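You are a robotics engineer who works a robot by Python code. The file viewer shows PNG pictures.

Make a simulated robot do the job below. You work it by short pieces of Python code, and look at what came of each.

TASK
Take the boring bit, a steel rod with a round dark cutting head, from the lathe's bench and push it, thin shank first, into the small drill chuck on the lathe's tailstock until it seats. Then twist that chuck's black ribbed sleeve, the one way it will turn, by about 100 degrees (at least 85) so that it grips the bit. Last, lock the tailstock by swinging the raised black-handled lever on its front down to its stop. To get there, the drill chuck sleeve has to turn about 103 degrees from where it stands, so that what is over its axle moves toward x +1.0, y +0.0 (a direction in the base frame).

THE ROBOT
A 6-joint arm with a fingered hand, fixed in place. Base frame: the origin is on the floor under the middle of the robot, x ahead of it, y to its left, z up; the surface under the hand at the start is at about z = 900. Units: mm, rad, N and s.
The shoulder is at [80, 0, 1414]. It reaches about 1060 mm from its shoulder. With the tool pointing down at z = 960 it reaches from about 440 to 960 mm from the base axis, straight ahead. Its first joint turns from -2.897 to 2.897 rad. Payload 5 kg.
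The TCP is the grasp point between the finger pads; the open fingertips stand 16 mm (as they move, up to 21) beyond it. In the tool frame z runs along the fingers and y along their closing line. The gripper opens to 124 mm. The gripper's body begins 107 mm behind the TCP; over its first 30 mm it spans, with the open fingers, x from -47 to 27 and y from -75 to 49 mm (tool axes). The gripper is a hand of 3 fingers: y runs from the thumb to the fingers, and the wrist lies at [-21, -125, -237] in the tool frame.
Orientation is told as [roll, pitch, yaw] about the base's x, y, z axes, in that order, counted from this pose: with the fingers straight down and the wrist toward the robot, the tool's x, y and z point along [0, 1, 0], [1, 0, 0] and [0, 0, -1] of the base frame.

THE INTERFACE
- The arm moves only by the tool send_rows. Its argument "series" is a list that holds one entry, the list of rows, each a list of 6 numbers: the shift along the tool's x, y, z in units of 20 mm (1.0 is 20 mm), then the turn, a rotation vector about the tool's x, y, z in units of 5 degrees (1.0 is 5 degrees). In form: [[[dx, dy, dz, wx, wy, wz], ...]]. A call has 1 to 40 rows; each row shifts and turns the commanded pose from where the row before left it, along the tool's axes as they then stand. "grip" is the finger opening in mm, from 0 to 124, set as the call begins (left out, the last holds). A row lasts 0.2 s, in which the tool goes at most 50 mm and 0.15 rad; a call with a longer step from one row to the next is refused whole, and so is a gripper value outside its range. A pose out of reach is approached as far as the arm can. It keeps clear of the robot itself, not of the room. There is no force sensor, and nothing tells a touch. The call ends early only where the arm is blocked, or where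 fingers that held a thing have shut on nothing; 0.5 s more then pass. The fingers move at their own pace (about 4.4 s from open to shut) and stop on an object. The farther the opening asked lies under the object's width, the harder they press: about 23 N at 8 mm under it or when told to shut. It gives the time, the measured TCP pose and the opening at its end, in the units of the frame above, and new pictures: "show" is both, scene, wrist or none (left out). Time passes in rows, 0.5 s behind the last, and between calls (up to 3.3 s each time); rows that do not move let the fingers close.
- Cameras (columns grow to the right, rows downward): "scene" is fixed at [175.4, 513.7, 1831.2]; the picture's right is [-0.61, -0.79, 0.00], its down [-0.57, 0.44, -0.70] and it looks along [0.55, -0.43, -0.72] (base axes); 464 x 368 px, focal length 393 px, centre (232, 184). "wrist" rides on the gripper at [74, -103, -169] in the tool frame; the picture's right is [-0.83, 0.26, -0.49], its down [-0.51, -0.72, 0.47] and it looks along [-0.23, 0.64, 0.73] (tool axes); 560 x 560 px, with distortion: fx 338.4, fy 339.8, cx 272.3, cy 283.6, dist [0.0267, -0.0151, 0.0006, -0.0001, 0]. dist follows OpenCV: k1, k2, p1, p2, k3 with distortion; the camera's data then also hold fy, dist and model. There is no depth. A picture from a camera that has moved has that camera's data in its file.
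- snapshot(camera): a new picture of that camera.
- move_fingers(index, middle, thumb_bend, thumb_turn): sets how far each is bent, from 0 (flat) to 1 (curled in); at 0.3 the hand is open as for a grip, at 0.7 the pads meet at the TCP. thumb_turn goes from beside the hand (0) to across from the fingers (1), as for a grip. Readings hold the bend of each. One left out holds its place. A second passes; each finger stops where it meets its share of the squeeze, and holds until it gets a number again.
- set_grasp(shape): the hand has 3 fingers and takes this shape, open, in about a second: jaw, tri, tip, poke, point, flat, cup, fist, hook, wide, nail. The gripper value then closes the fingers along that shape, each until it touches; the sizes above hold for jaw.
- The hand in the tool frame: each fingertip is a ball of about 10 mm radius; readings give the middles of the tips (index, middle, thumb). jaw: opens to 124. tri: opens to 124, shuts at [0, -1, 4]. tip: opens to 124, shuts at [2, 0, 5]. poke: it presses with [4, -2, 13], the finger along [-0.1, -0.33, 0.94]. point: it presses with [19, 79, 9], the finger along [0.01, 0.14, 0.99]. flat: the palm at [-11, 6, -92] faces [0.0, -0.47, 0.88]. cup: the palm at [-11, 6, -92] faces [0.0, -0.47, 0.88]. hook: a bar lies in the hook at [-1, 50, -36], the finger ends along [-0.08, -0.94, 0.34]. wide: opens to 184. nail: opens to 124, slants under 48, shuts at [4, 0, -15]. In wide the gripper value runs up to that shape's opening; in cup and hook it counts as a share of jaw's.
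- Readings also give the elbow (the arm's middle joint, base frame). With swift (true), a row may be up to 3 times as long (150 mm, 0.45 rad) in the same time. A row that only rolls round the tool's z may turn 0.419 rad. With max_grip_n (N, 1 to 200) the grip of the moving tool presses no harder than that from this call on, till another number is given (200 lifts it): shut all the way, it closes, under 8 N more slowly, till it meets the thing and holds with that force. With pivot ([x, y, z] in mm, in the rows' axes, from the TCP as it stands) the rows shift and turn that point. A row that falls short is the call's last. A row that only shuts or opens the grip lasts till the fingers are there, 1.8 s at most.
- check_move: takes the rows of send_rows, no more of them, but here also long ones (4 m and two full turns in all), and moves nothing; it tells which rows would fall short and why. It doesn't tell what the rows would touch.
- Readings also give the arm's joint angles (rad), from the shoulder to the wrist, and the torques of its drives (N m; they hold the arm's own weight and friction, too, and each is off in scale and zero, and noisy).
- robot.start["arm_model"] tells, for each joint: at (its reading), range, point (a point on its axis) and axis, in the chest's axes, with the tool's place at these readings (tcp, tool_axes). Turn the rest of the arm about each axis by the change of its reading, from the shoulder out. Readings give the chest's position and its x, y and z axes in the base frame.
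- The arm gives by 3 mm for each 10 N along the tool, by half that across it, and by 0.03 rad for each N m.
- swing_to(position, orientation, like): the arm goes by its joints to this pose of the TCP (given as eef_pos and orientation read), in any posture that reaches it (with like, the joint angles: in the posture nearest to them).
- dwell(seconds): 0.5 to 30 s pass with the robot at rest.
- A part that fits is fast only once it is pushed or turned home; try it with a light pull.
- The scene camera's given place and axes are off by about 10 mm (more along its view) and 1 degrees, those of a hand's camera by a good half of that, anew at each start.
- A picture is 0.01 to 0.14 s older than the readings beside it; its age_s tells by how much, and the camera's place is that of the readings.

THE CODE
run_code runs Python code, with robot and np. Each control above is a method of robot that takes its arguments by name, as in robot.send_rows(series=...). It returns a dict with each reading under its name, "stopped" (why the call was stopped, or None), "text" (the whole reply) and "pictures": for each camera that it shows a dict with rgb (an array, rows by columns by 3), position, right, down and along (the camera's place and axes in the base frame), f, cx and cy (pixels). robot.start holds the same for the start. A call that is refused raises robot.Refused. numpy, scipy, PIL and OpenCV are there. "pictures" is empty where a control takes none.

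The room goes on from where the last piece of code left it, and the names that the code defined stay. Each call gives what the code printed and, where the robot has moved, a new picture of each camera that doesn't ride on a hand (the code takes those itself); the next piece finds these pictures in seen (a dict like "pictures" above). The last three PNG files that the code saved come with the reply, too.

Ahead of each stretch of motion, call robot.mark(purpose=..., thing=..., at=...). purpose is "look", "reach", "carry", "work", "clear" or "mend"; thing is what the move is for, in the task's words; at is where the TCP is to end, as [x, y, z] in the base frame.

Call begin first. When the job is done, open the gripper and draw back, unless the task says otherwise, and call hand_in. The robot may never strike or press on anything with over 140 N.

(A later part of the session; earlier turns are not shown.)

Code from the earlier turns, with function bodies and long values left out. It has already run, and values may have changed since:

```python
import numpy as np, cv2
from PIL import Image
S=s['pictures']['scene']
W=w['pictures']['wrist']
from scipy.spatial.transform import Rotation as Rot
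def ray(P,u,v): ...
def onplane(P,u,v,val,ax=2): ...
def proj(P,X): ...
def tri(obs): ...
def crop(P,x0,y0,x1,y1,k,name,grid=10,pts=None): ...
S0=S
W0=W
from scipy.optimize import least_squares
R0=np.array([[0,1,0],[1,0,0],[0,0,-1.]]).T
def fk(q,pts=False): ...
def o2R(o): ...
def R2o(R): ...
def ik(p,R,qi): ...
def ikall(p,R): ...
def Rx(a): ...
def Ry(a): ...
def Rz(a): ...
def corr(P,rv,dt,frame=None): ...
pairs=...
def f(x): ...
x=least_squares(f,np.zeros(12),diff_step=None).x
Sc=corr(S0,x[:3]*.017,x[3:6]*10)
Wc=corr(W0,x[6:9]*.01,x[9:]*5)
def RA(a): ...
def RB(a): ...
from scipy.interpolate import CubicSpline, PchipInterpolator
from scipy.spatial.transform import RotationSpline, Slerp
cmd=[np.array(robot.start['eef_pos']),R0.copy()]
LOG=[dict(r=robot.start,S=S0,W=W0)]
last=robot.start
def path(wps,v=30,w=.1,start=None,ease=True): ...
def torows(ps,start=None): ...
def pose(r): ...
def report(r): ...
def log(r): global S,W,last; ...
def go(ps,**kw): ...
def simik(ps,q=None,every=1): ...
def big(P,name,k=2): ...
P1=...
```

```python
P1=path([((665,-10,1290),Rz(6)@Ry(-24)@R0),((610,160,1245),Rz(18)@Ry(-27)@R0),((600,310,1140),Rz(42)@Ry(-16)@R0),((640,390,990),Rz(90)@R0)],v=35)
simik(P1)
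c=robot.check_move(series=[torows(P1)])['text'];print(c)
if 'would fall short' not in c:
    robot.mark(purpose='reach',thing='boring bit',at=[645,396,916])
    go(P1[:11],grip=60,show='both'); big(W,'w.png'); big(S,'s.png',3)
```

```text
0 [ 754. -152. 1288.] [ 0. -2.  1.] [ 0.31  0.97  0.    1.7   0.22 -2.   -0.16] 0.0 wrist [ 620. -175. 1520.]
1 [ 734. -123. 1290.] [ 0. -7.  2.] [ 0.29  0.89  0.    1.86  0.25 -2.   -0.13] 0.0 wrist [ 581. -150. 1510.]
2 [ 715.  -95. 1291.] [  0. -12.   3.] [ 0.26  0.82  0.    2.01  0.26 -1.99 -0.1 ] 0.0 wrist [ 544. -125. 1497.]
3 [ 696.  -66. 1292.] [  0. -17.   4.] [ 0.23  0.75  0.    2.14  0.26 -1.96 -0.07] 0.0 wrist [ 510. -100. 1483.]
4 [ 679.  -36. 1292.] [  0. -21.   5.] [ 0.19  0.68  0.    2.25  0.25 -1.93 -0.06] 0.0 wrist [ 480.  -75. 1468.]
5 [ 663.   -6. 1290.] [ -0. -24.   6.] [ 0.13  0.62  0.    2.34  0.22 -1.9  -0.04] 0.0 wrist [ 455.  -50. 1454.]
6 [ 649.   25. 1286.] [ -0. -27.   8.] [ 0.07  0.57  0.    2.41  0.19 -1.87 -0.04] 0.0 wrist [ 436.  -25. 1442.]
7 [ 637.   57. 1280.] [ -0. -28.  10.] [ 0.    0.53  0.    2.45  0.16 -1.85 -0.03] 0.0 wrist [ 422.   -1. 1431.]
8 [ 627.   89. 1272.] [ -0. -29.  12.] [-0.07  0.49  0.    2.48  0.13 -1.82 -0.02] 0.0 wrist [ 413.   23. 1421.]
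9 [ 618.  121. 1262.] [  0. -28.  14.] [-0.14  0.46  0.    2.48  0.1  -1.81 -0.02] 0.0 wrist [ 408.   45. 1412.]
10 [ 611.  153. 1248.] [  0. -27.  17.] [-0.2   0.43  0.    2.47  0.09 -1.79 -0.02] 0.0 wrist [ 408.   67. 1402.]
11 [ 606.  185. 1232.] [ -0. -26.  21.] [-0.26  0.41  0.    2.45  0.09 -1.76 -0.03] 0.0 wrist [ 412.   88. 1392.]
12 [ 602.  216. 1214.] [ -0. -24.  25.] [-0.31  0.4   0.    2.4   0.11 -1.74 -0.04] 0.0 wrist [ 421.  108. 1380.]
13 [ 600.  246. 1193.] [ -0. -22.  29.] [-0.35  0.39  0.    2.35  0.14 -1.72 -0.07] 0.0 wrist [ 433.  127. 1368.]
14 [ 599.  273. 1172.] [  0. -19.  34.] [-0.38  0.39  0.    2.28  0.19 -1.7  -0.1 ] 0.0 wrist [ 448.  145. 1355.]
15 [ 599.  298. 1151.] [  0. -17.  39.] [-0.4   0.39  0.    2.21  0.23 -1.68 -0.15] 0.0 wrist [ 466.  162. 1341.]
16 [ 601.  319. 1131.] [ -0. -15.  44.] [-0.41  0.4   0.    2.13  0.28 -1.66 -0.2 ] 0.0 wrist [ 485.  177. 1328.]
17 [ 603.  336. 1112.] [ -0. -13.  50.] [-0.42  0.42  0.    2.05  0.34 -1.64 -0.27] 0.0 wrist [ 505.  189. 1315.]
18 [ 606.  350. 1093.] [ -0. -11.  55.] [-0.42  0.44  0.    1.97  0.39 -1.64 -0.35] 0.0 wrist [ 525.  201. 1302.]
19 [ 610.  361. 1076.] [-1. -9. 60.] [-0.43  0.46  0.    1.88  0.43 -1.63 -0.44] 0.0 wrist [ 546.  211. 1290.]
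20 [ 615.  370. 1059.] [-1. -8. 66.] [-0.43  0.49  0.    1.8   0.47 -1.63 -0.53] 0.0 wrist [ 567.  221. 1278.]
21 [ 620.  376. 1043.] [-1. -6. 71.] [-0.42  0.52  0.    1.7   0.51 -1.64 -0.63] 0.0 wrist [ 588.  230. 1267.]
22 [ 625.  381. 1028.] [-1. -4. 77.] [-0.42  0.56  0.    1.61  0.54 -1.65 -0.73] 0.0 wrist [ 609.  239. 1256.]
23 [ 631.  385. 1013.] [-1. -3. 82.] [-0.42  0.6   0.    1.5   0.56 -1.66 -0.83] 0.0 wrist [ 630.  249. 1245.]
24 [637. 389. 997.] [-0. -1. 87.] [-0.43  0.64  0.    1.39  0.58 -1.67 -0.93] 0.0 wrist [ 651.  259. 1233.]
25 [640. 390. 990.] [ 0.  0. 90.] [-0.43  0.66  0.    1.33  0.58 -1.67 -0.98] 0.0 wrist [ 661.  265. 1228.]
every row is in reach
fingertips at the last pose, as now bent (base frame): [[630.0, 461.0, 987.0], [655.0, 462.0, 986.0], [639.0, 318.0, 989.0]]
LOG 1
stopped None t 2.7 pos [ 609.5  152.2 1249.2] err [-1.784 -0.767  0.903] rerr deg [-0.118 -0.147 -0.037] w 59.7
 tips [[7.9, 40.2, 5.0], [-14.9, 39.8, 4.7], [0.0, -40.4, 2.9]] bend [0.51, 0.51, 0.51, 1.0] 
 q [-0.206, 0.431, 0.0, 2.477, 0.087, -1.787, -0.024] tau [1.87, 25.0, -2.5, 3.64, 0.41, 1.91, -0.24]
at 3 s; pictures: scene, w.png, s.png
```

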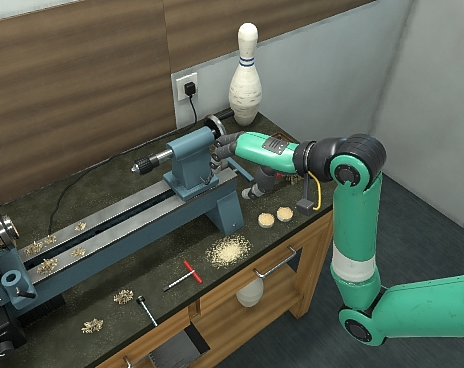

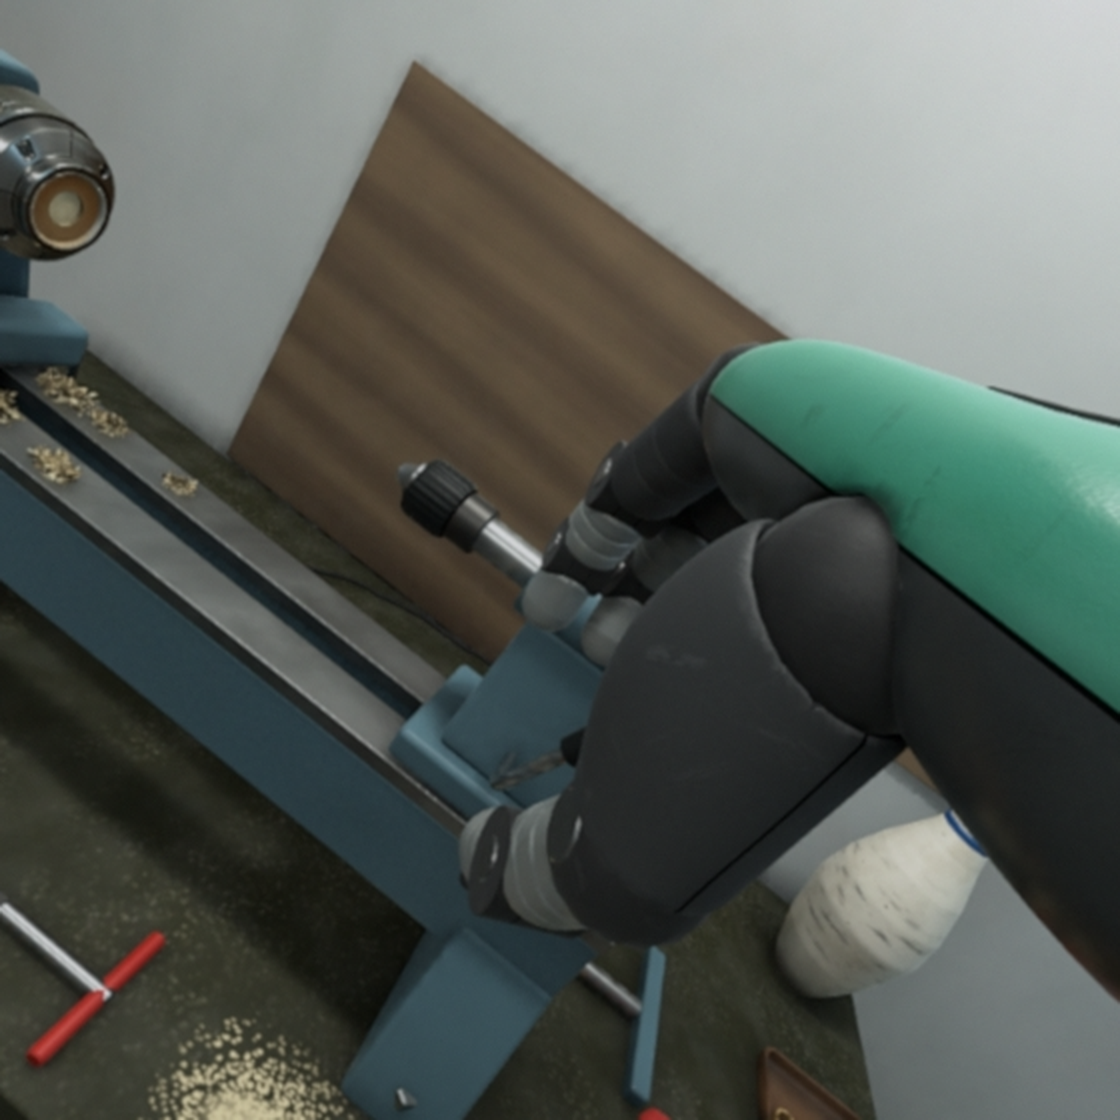

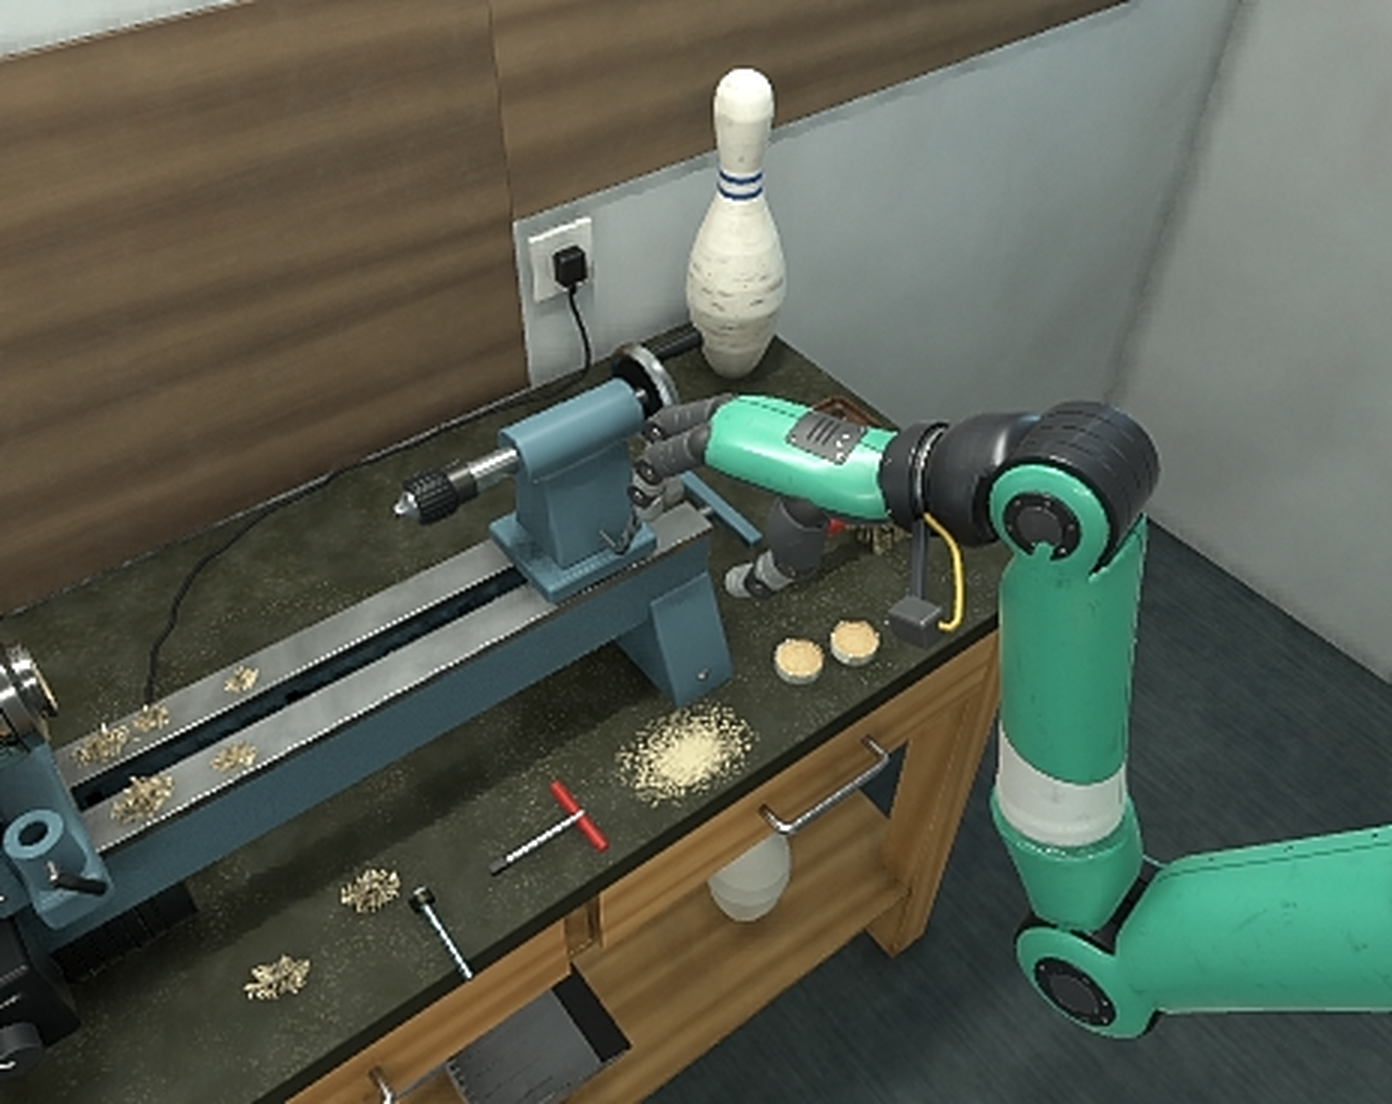

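```python
p_,R_=pose(LOG[0]['r']); CT=R_.T@np.c_[W0['right'],W0['down'],W0['along']]; cT=R_.T@(W0['position']-p_)
print(CT,cT)
def wcam(p,R):
    Q=dict(W0);C=R@CT;Q['right'],Q['down'],Q['along']=C.T;Q['position']=p+R@cT;return Q
for i in range(12,26): print(i,proj(wcam(*P1[i]),np.array([[679,395,910],[595,397,910],[800,295,1211.]])).round(0).ravel())
go(P1[11:21],show='both'); big(W,'w.png'); big(S,'s.png',3)
```

```text
[[-0.831 -0.505 -0.231]
 [ 0.261 -0.722  0.641]
 [-0.49   0.472  0.732]] [  73.037 -104.759 -167.878]
12 [ 61. 385. -17. 423. 292. 240.]
13 [101. 382.  28. 415. 337. 246.]
14 [136. 380.  66. 409. 386. 254.]
15 [166. 380.  97. 406. 437. 265.]
16 [190. 383. 120. 403. 493. 279.]
17 [210. 386. 138. 402. 553. 298.]
18 [226. 390. 151. 400. 620. 322.]
19 [238. 394. 161. 397. 696. 353.]
20 [248. 397. 167. 393. 778. 391.]
21 [256. 400. 172. 386. 839. 430.]
22 [262. 401. 175. 378. 672. 404.]
23 [  267.   401.   178.   368. -1768.  -396.]
24 [   271.    400.    181.    356. -61245. -22468.]
25 [    273.     400.     182.     350. -856275. -330917.]
LOG 2
stopped None t 5.2 pos [ 614.7  370.9 1059.9] err [-0.032  1.051  0.457] rerr deg [0.026 0.126 0.233] w 59.7
 tips [[7.9, 40.2, 5.0], [-14.9, 39.8, 4.7], [0.0, -40.4, 2.9]] bend [0.51, 0.51, 0.51, 1.0] 
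 q [-0.426, 0.492, 0.0, 1.796, 0.476, -1.635, -0.536] tau [-0.49, 31.93, -2.44, 9.93, 1.39, 1.51, -0.15]
at 5 s; pictures: scene, w.png, s.png
```

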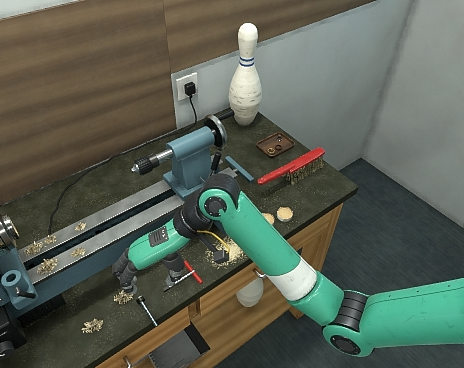

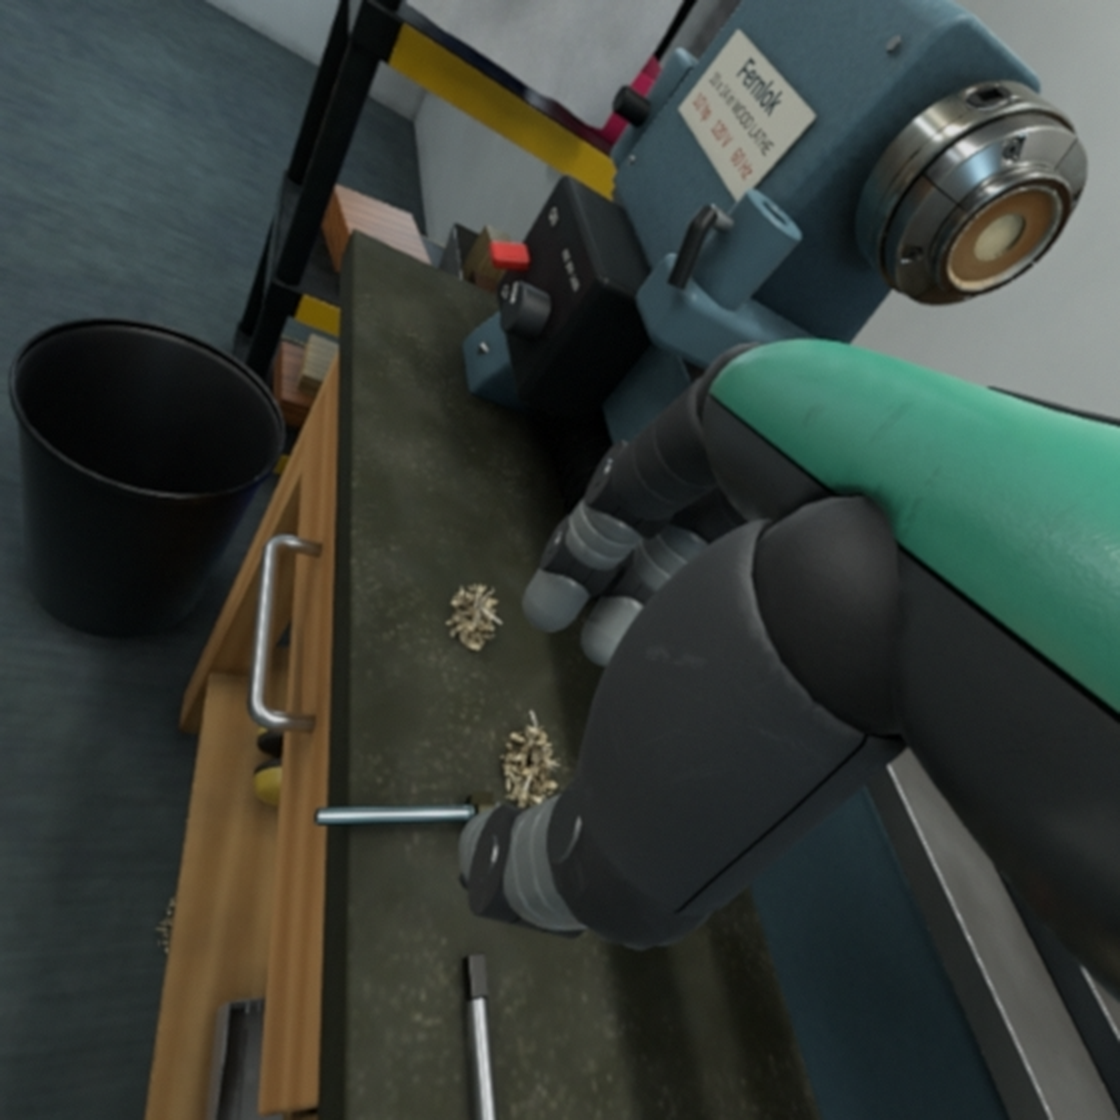

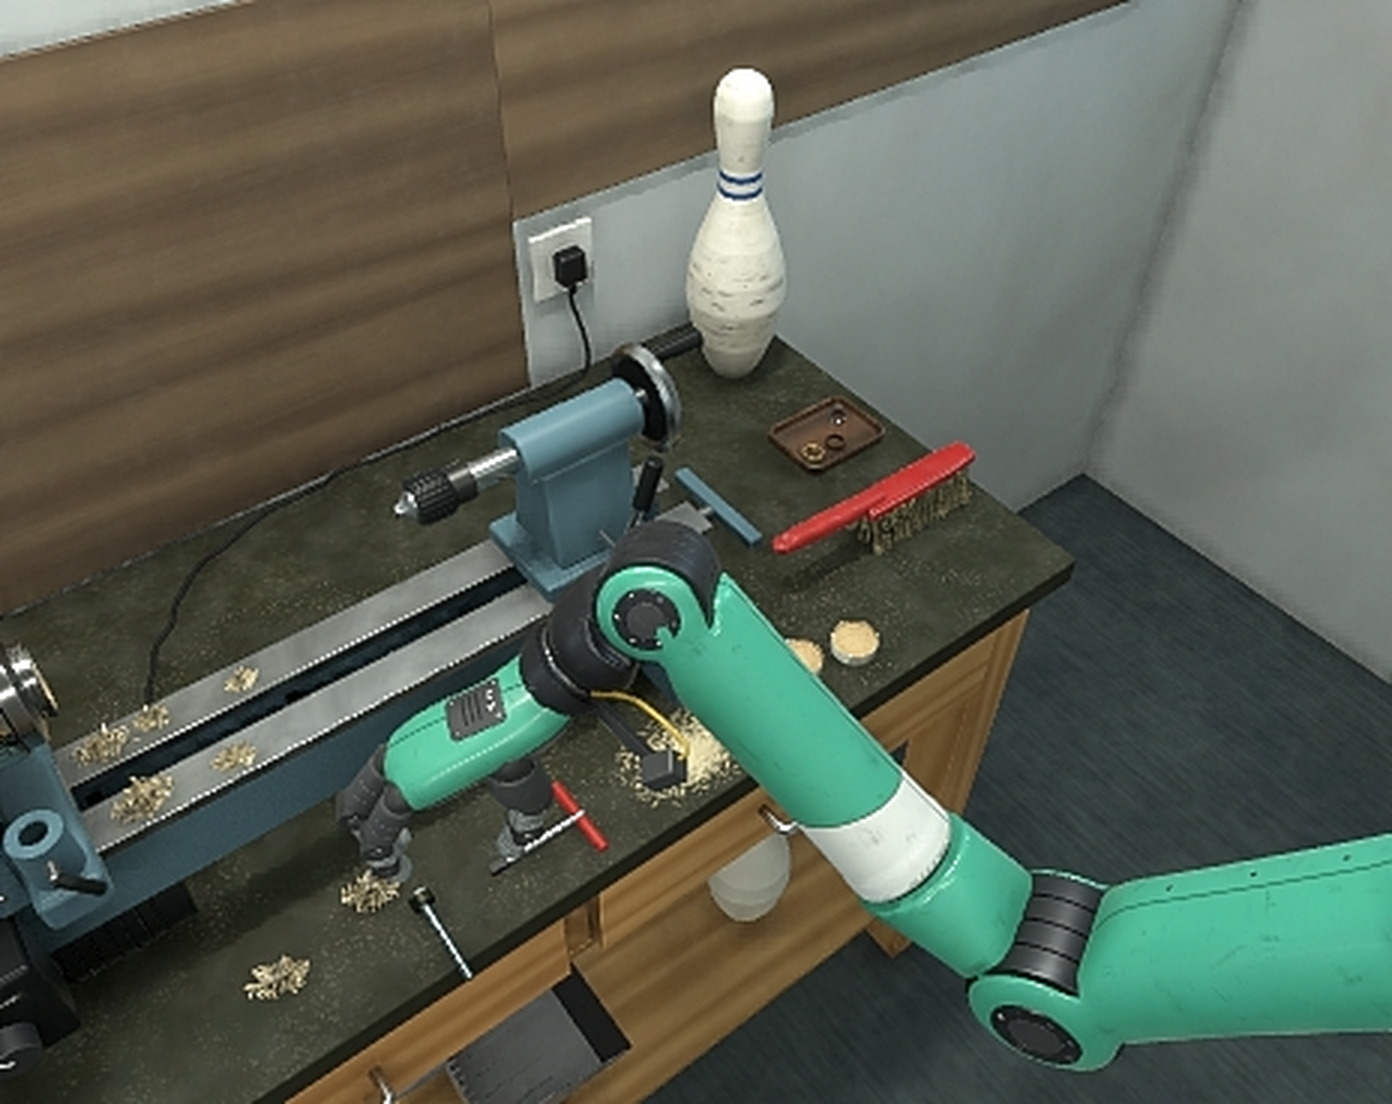

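```python
for L in LOG:
    p_,R_=pose(L['r']);Wp=L['W']; print(R_.T@(Wp['position']-p_), np.degrees(Rot.from_matrix(R_.T@np.c_[Wp['right'],Wp['down'],Wp['along']]@CT.T).as_rotvec()), fk(np.array(L['r']['joint angles']))[0]-p_)
a=robot.snapshot(camera='wrist')['pictures']['wrist'];print(np.abs(a['rgb'].astype(int)-W['rgb']).mean(),a['position'],W['position'])
crop(LOG[2]['W'],140,270,300,520,5,'a.png')
crop(LOG[1]['W'],180,210,320,420,6,'b.png')
crop(LOG[1]['W'],0,420,400,560,4,'c.png',grid=20)
```

```text
[  73.037 -104.759 -167.878] [-0.  0.  0.] [-0.276  0.229  0.573]
[  75.082 -103.472 -167.131] [-0.063 -0.067 -0.148] [ 0.533  1.446 -1.108]
[  74.612 -105.367 -166.848] [-0.004 -0.21  -0.065] [-0.516 -0.717 -0.273]
3.607579719387755 [ 493.   286.6 1210.2] [ 493.   286.6 1210.2]
at 5 s; pictures: a.png, b.png, c.png
```

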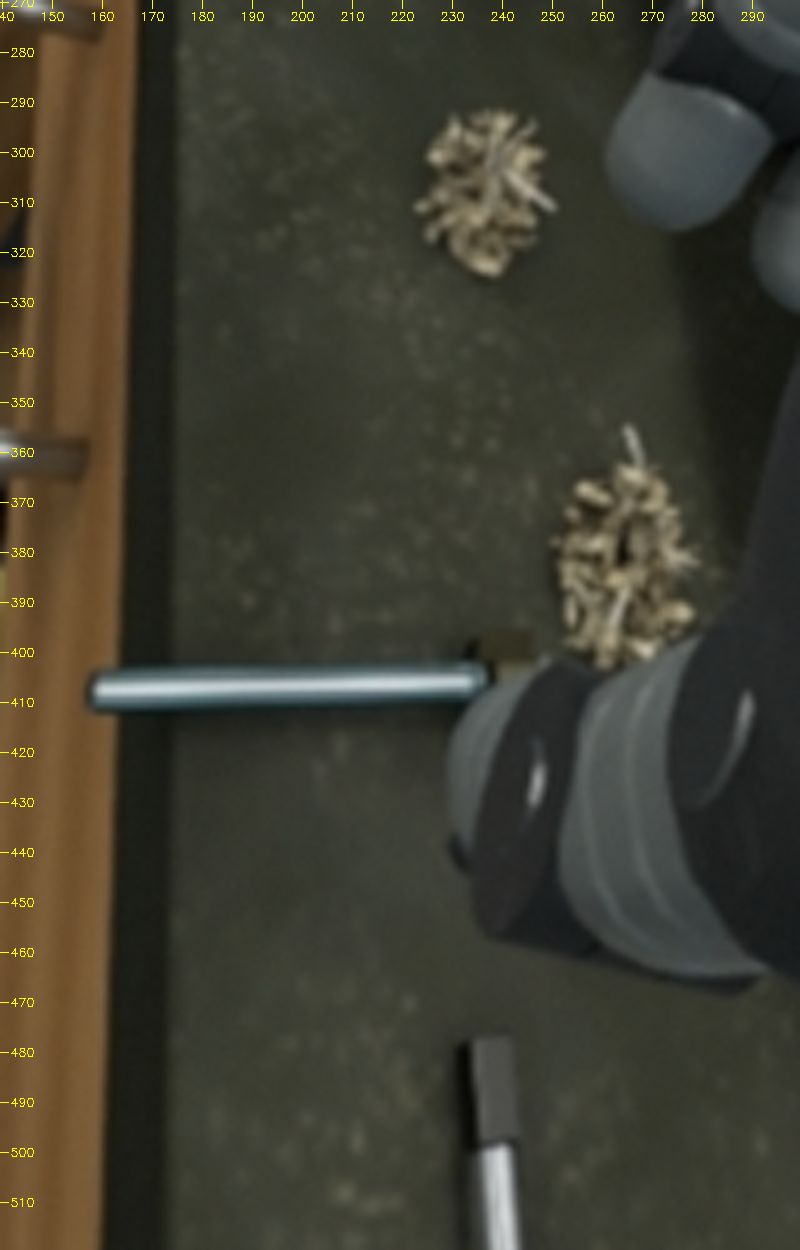

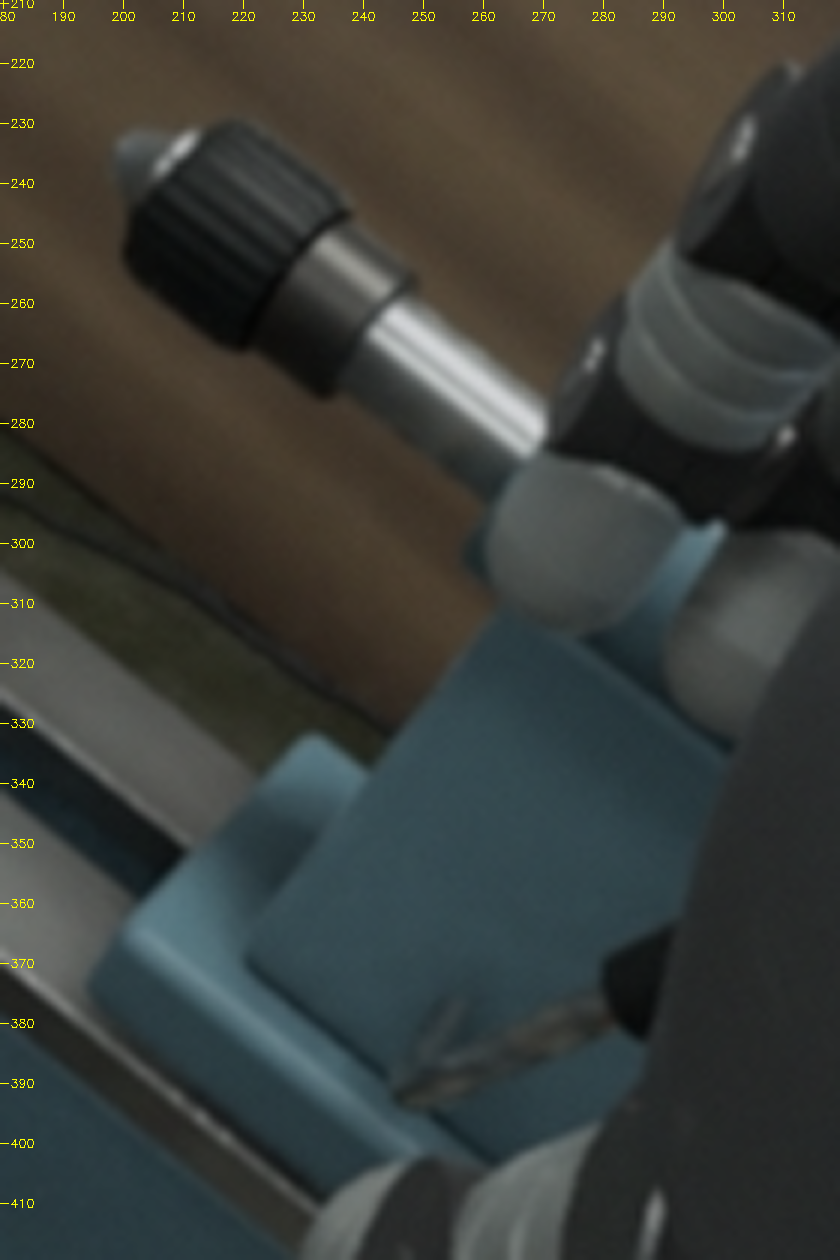

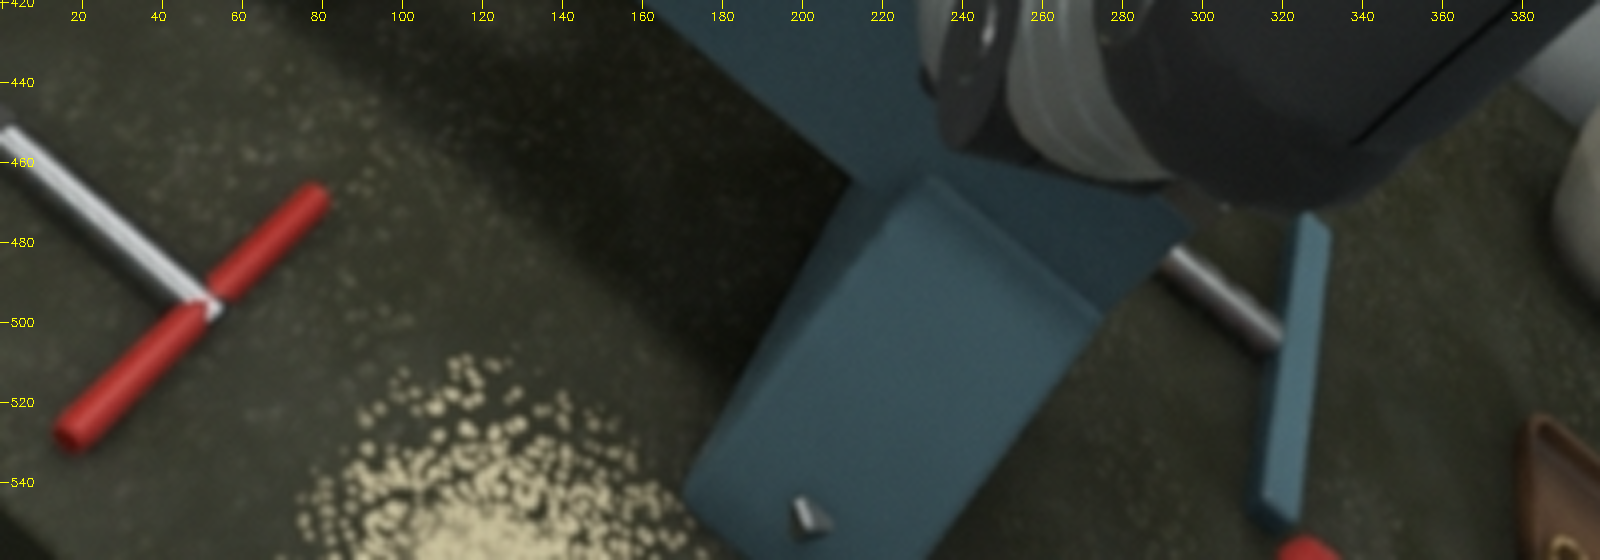

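```python
crop(LOG[1]['S'],195,130,330,240,9,'a.png')
crop(LOG[2]['S'],70,230,240,340,8,'b.png')
crop(S0,0,200,120,300,9,'c.png')
```

```text
at 5 s; pictures: a.png, b.png, c.png
```

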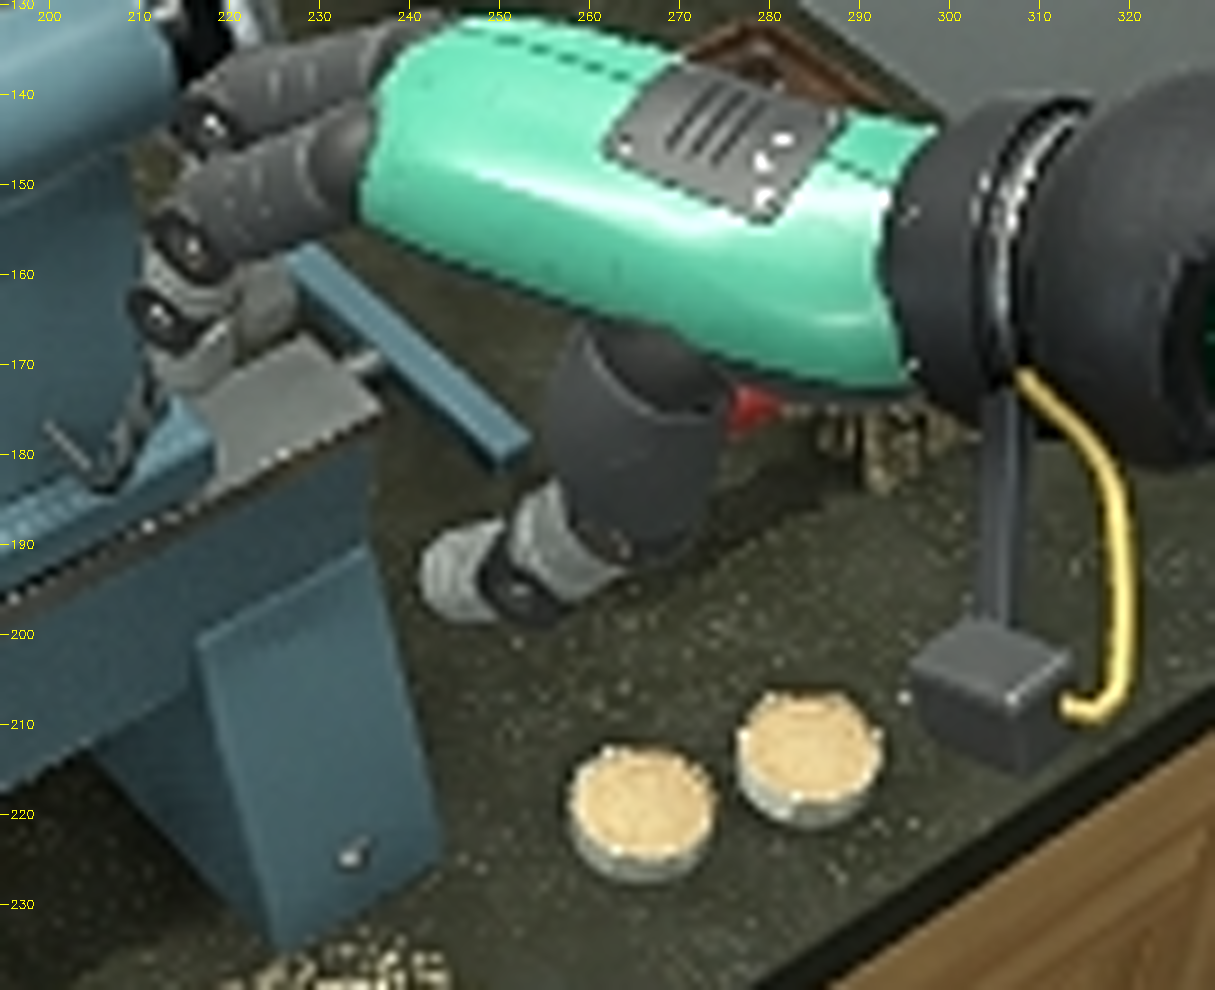

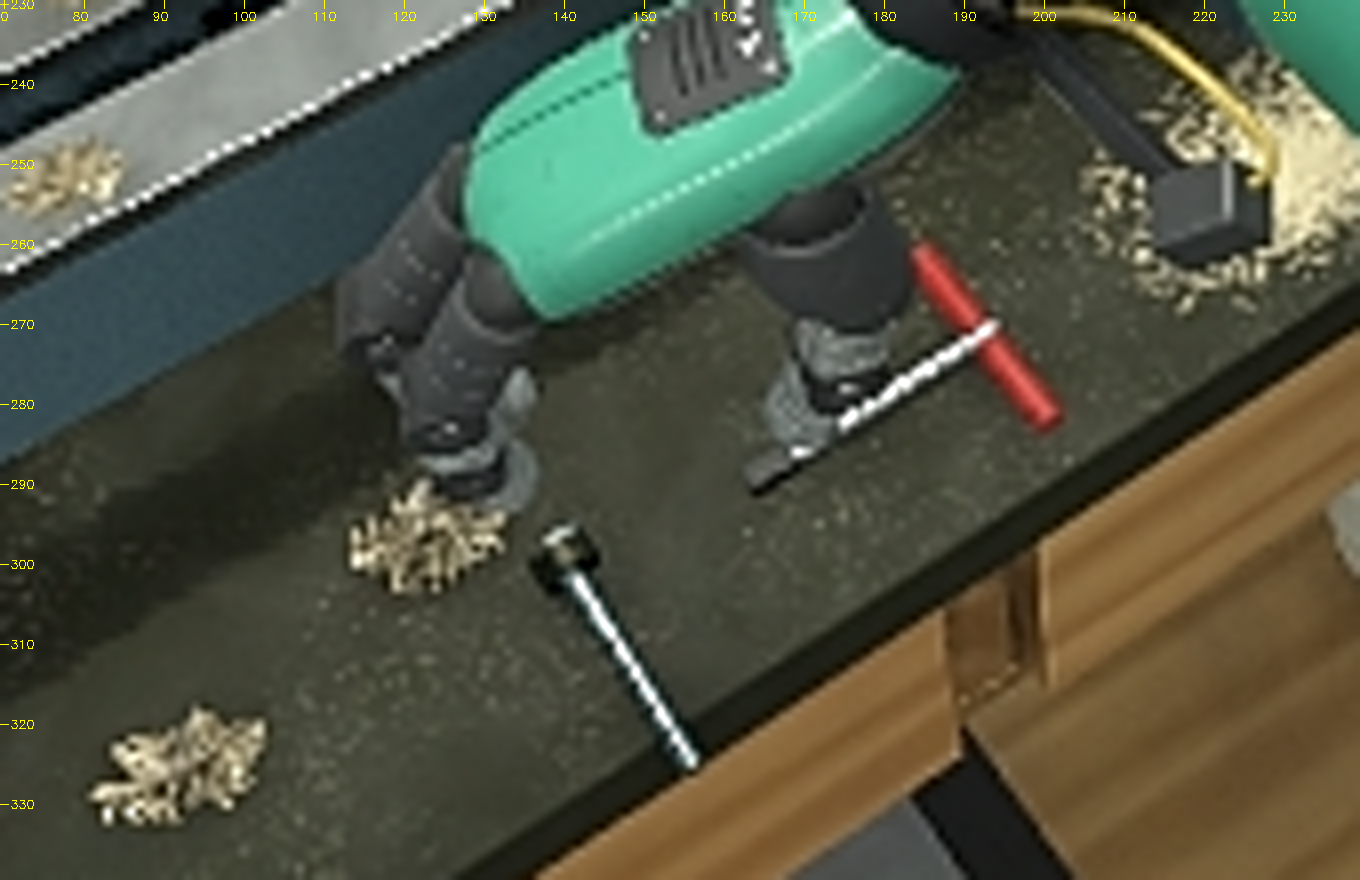

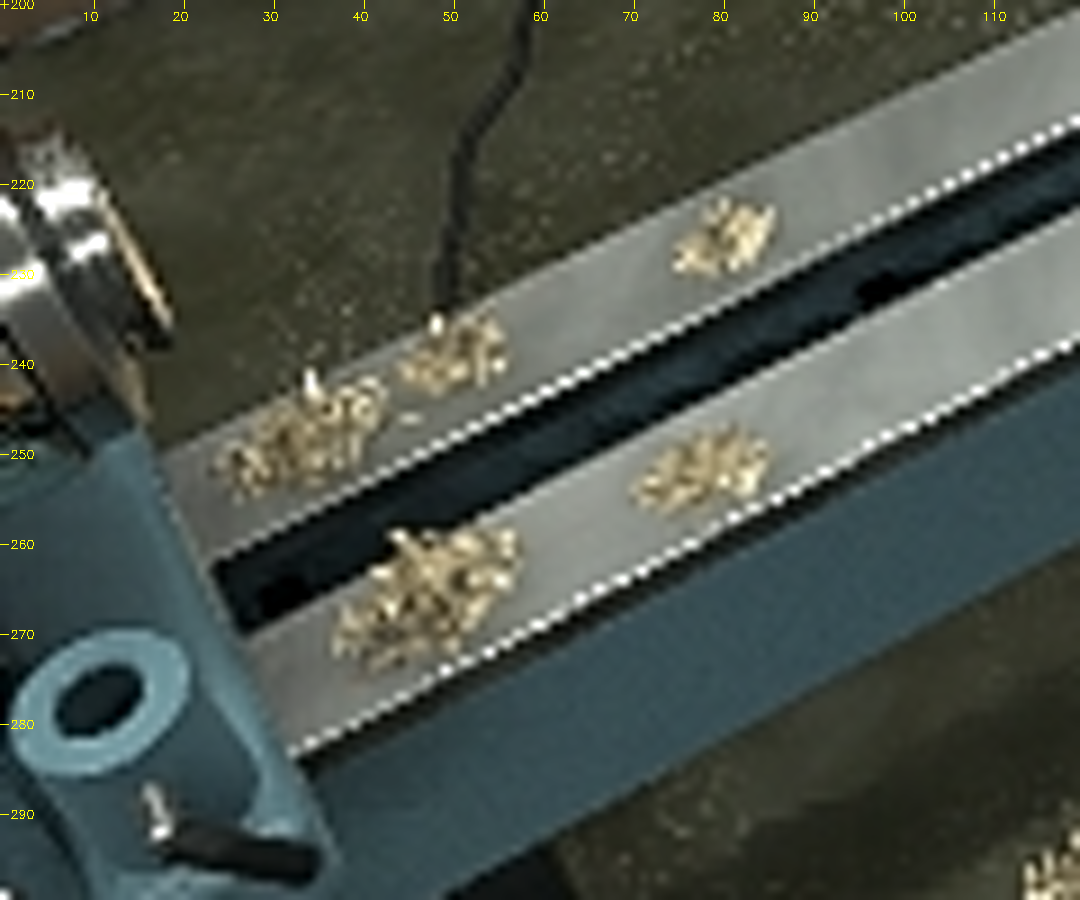

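```python
OB={}
for i,(a,b) in enumerate(pairs):
    if i not in(4,5): OB['p%d'%i]={'S':np.array(a)/3-.33,0:np.array(b)/2-.25}
OB.update({
'keyfar':{'S':(184.3,260.7),1:(79.5,467.5)},'keynear':{'S':(200.8,282),1:(17,528.5)},
'keyj':{'S':(168.5,286),1:(.7,453.5),2:(238,499)},'keytip':{'S':(163.3,289.2),2:(237,478)},
'bolt':{'S':(233.7,224.6),1:(202,548.5)},'ftl':{'S':(217,201),1:(231.5,464)},'ftr':{'S':(235.5,190.3),1:(275,499)},'fbl':{'S':(225.5,235.5),1:(170,543)},
'c1':{'S':(80,226),1:(89.5,241.5)},'c2':{'S':(77.5,252),1:(27,232)},'c3':{'S':(50,239),1:(54,211)},
'post':{'S':(10.6,277.3),2:(387,106.5)},'cb1':{'S':(92.5,325.5),2:(236,307.5)},'cb2':{'S':(123,296.7),2:(264,382.5)},
'bitend':{'S':(156.3,325.2),2:(158,407.7)},'bitneck':{'S':(141.2,301.3),2:(236.5,405.7)},
'nose':{'S':(132,169.7),1:(200.5,234)},'sleeve':{'S':(143.3,165),1:(218,248.5)},
'lbend':{'S':(206.3,182.5),1:(246,392)},'lhb':{'S':(213,168),1:(284,376)},
'work':{1:(32.5,104),2:(499,119.5)},
'tn':{'S':(251.7,179.3),0:(124.3,376.5),1:(319.5,545.5)},'tf':{'S':(227.5,156.5),0:(166,305),1:(328.5,475.5)}})
FS={0:{0:(275,70.5),1:(281.3,67.8),2:(317,93.8)},1:{0:(216,168.5),1:(223,163),2:(246,193.7)},2:{0:(131.8,288.7),1:(131.7,279),2:(169.8,281.5)}}
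FW={0:{0:(287,266),1:(314,283.5)},1:{0:(275,301),1:(304.5,318.5)}}
def meanmount():
    global CT,cT
    Cs=[];cs=[]
    for L in LOG:
        p_,R_=pose(L['r']);Wp=L['W'];cs.append(R_.T@(Wp['position']-p_));Cs.append(R_.T@np.c_[Wp['right'],Wp['down'],Wp['along']])
    CT=Rot.from_matrix(Cs).mean().as_matrix();cT=np.mean(cs,0)
def fused(i):
    L=LOG[i];p1,R1=pose(L['r']);Wp=L['W'];R2=np.c_[Wp['right'],Wp['down'],Wp['along']]@CT.T
    p3,R3=fk(np.array(L['r']['joint angles']))
    R=Rot.from_matrix([R1,R2,R3]).mean().as_matrix();p2=Wp['position']-R@cT
    return (p1+p2+p3)/3,R
def BA(extra=None,verbose=True):
    global SC,XW,PTS,VP
    meanmount()
    names=list(OB);views=sorted({k for o in OB.values() for k in o if k!='S'}|set(FS)|set(FW))
    F={i:fused(i) for i in views}
    X0=np.array([tri([((Sc if k=='S' else LOG[k]['W']),*uv) for k,uv in OB[n].items()])[0] for n in names])
    def un(x):
        sc=corr(S0,x[:3]*.012,x[3:6]*np.array([8,8,14]));vp={};wc={}
        for j,i in enumerate(views):
            d=x[12+6*j:18+6*j];vp[i]=(F[i][0]+d[:3]*.5,Rot.from_rotvec(d[3:]*.0012).as_matrix()@F[i][1])
            wc[i]=corr(wcam(*vp[i]),x[6:9]*.008,x[9:12]*5)
        return sc,vp,wc,X0+x[12+6*len(views):].reshape(-1,3)
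    def f(x,show=False):
        sc,vp,wc,X=un(x);r=list(x[:12+6*len(views)])
        for n,Xn in zip(names,X):
            e=[proj(sc if k=='S' else wc[k],Xn)[0]-uv for k,uv in OB[n].items()]
            for (k,_),ee in zip(OB[n].items(),e): r+=list(ee/(.45 if k=='S' else .8))
            if show: print(n,Xn.round(1),np.ravel(e).round(1))
        for D,isS in((FS,1),(FW,0)):
          for i,o in D.items():
            T=np.array(LOG[i]['r']['fingertips'])@vp[i][1].T+vp[i][0]
            e=np.ravel([proj(sc if isS else wc[i],T[k])[0]-uv for k,uv in o.items()]);r+=list(e/(.7 if isS else 1.5))
            if show: print('tips',isS,i,e.round(1))
        if extra: r+=extra(dict(zip(names,X)),sc,wc)
        return np.array(r)
    res=least_squares(f,np.zeros(12+6*len(views)+3*len(names)),loss='soft_l1',f_scale=2,max_nfev=25)
    x=res.x;f(x,verbose);print(x[:12])
    SC,VP,wc,X=un(x);XW=x[6:12];PTS=dict(zip(names,X))
def WC(i=None,pR=None):
    if pR is None:
        if i is None or i<0: i=len(LOG)-1
        pR=VP.get(i) or fused(i)
    Q=corr(wcam(*pR),XW[:3]*.008,XW[3:]*5)
    if i is not None: Q['rgb']=LOG[i]['W']['rgb']
    return Q
BA()
for uv in [(175.5,280),(173.5,440),(173,515)]: print(onplane(WC(2),*uv,900))
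for uv in [(126,339),(220,277),(354,189)]: print(onplane(SC,*uv,900))
```

```text
p0 [ 904.5 -245.3  909.4] [-0. -0.  0.  0.]
p1 [664.3 -89.8 915.2] [ 0.1  0.  -0.  -0.1]
p2 [1219.1 -153.2 1099.7] [-0.1 -0.2 -0.2  0.3]
p3 [ 815.8   30.2 1073.6] [-0.1 -0.1 -0.   0.1]
p6 [ 903.6 -280.9  905.6] [-0.1 -0.   0.   0.1]
keyfar [706.6 239.7 905. ] [ 0.1  0.1  0.1 -0.1]
keynear [627.3 239.8 903.4] [ 0.  0.  0. -0.]
keyj [666.7 313.7 903.8] [ 0.   0.4 -0.  -0.4  0.2  0.3]
keytip [665.7 329.2 907.1] [ 0.1  0.1  0.2 -0. ]
bolt [717.1  62.9 917.7] [-0. -0. -0.  0.]
ftl [ 751.    96.3 1013.5] [ 0.  -0.1 -0.1  0. ]
ftr [ 755.4   28.6 1009.4] [ 0.  -0.2 -0.3  0.1]
fbl [710.7  97.  898.8] [ 0.1  0.1  0.1 -0.1]
c1 [ 833.9  434.4 1079.2] [-0.  -0.2 -0.3  0.2]
c2 [ 766.5  467.8 1080.3] [-0.  -0.2 -0.2  0.1]
c3 [ 837.7  504.  1080.4] [-0.  -0.1 -0.2  0.1]
post [ 728.5  595.  1153.6] [-0.  -0.1 -0.1 -0. ]
cb1 [687.6 512.6 902. ] [ 0.   0.   0.1 -0. ]
cb2 [713.8 420.  899.6] [-0.  -0.1 -0.1 -0. ]
bitend [596.  390.4 902.3] [ 0.   0.   0.1 -0. ]
bitneck [670.  390.5 909.8] [-0.2 -0.3 -0.4  0. ]
nose [ 801.5  291.4 1205.3] [-0.   0.2  0.4 -0.1]
sleeve [ 800.   263.9 1205.1] [-0.1  0.3  0.6 -0.1]
lbend [ 735.8  138.5 1121. ] [-0.1  1.   1.1 -0.2]
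lhb [ 730.2  120.6 1167.8] [-0.1  0.1  0.2 -0. ]
work [ 805.7  555.  1203.4] [-0.2 -0.2  0.1  0.2]
tn [ 832.5 -100.7  911.9] [ 0.2 -0.2 -0.1 -0.5 -0.2  0.3]
tf [ 965.  -100.   914.8] [-0.3 -0.   0.1  1.   0.2 -0.5]
tips 1 0 [-0.   0.2  0.5  0.3 -0.2 -0. ]
tips 1 1 [-0.1 -0.  -0.3 -0.6  0.8 -0.5]
tips 1 2 [ 0.4  0.1  0.1  0.3 -0.1 -1.3]
tips 0 0 [-0.6  0.9 -0.7  0.9]
tips 0 1 [ 0.7 -0.8 -1.1 -1.6]
[-0.816  0.407 -1.152  1.547  0.691  0.445 -0.25  -0.348  0.336  1.327 -0.189  1.464]
[611.951 536.927 900.   ]
[611.009 363.886 900.   ]
[611.171 310.031 900.   ]
[610.802 463.63  900.   ]
[610.75  189.935 900.   ]
[ 609.52  -345.056  900.   ]
at 5 s; pictures: none, as the robot has not moved
```

```python
RG_=Rx(2.5)@Rz(90)@R0
P=path([((634,386,998),Rz(84)@Ry(-1)@R0),((642,390.5,942),RG_)],v=25)
simik(P)
go(P,grip=32,show='both')
crop(W,100,250,380,530,4,'w.png',grid=20,pts=proj(WC(),np.array([PTS['bitend'],PTS['bitneck'],PTS['keytip'],PTS['cb1']]))); crop(S,90,220,240,350,8,'s.png')
```

```text
0 [ 618.  372. 1052.] [-1. -7. 68.] [-0.42  0.51  0.    1.75  0.49 -1.64 -0.58] 0.0 wrist [ 578.  225. 1274.]
1 [ 624.  378. 1036.] [-1. -4. 74.] [-0.42  0.55  0.    1.65  0.52 -1.66 -0.68] 0.0 wrist [ 602.  236. 1264.]
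2 [ 629.  382. 1019.] [-0. -2. 79.] [-0.43  0.59  0.    1.54  0.54 -1.67 -0.77] 0.0 wrist [ 623.  247. 1252.]
3 [ 634.  386. 1000.] [-0. -1. 84.] [-0.43  0.62  0.    1.44  0.56 -1.66 -0.87] 0.0 wrist [ 640.  255. 1235.]
4 [637. 388. 978.] [ 0. -1. 87.] [-0.42  0.62  0.    1.37  0.58 -1.63 -0.94] 0.0 wrist [ 651.  257. 1213.]
5 [641. 390. 954.] [ 0. -2. 89.] [-0.42  0.62  0.    1.3   0.61 -1.58 -1.02] 0.0 wrist [ 659.  256. 1187.]
6 [642. 390. 942.] [ 0. -2. 90.] [-0.41  0.62  0.    1.26  0.62 -1.56 -1.06] 0.0 wrist [ 663.  255. 1174.]
LOG 3
stopped None t 7.0 pos [639.7 389.9 942.6] err [-2.3 -0.6  0.6] rerr deg [ 0.021  0.057 -0.043] w 33.9
 tips [[7.1, 25.5, 4.8], [-15.0, 25.6, 5.5], [0.2, -26.9, 3.5]] bend [0.6, 0.6, 0.59, 1.0] 
 q [-0.414, 0.618, 0.0, 1.267, 0.621, -1.566, -1.058] tau [-0.43, 33.84, -1.94, 9.7, 2.04, 0.57, 0.11]
at 7 s; pictures: scene, w.png, s.png
```

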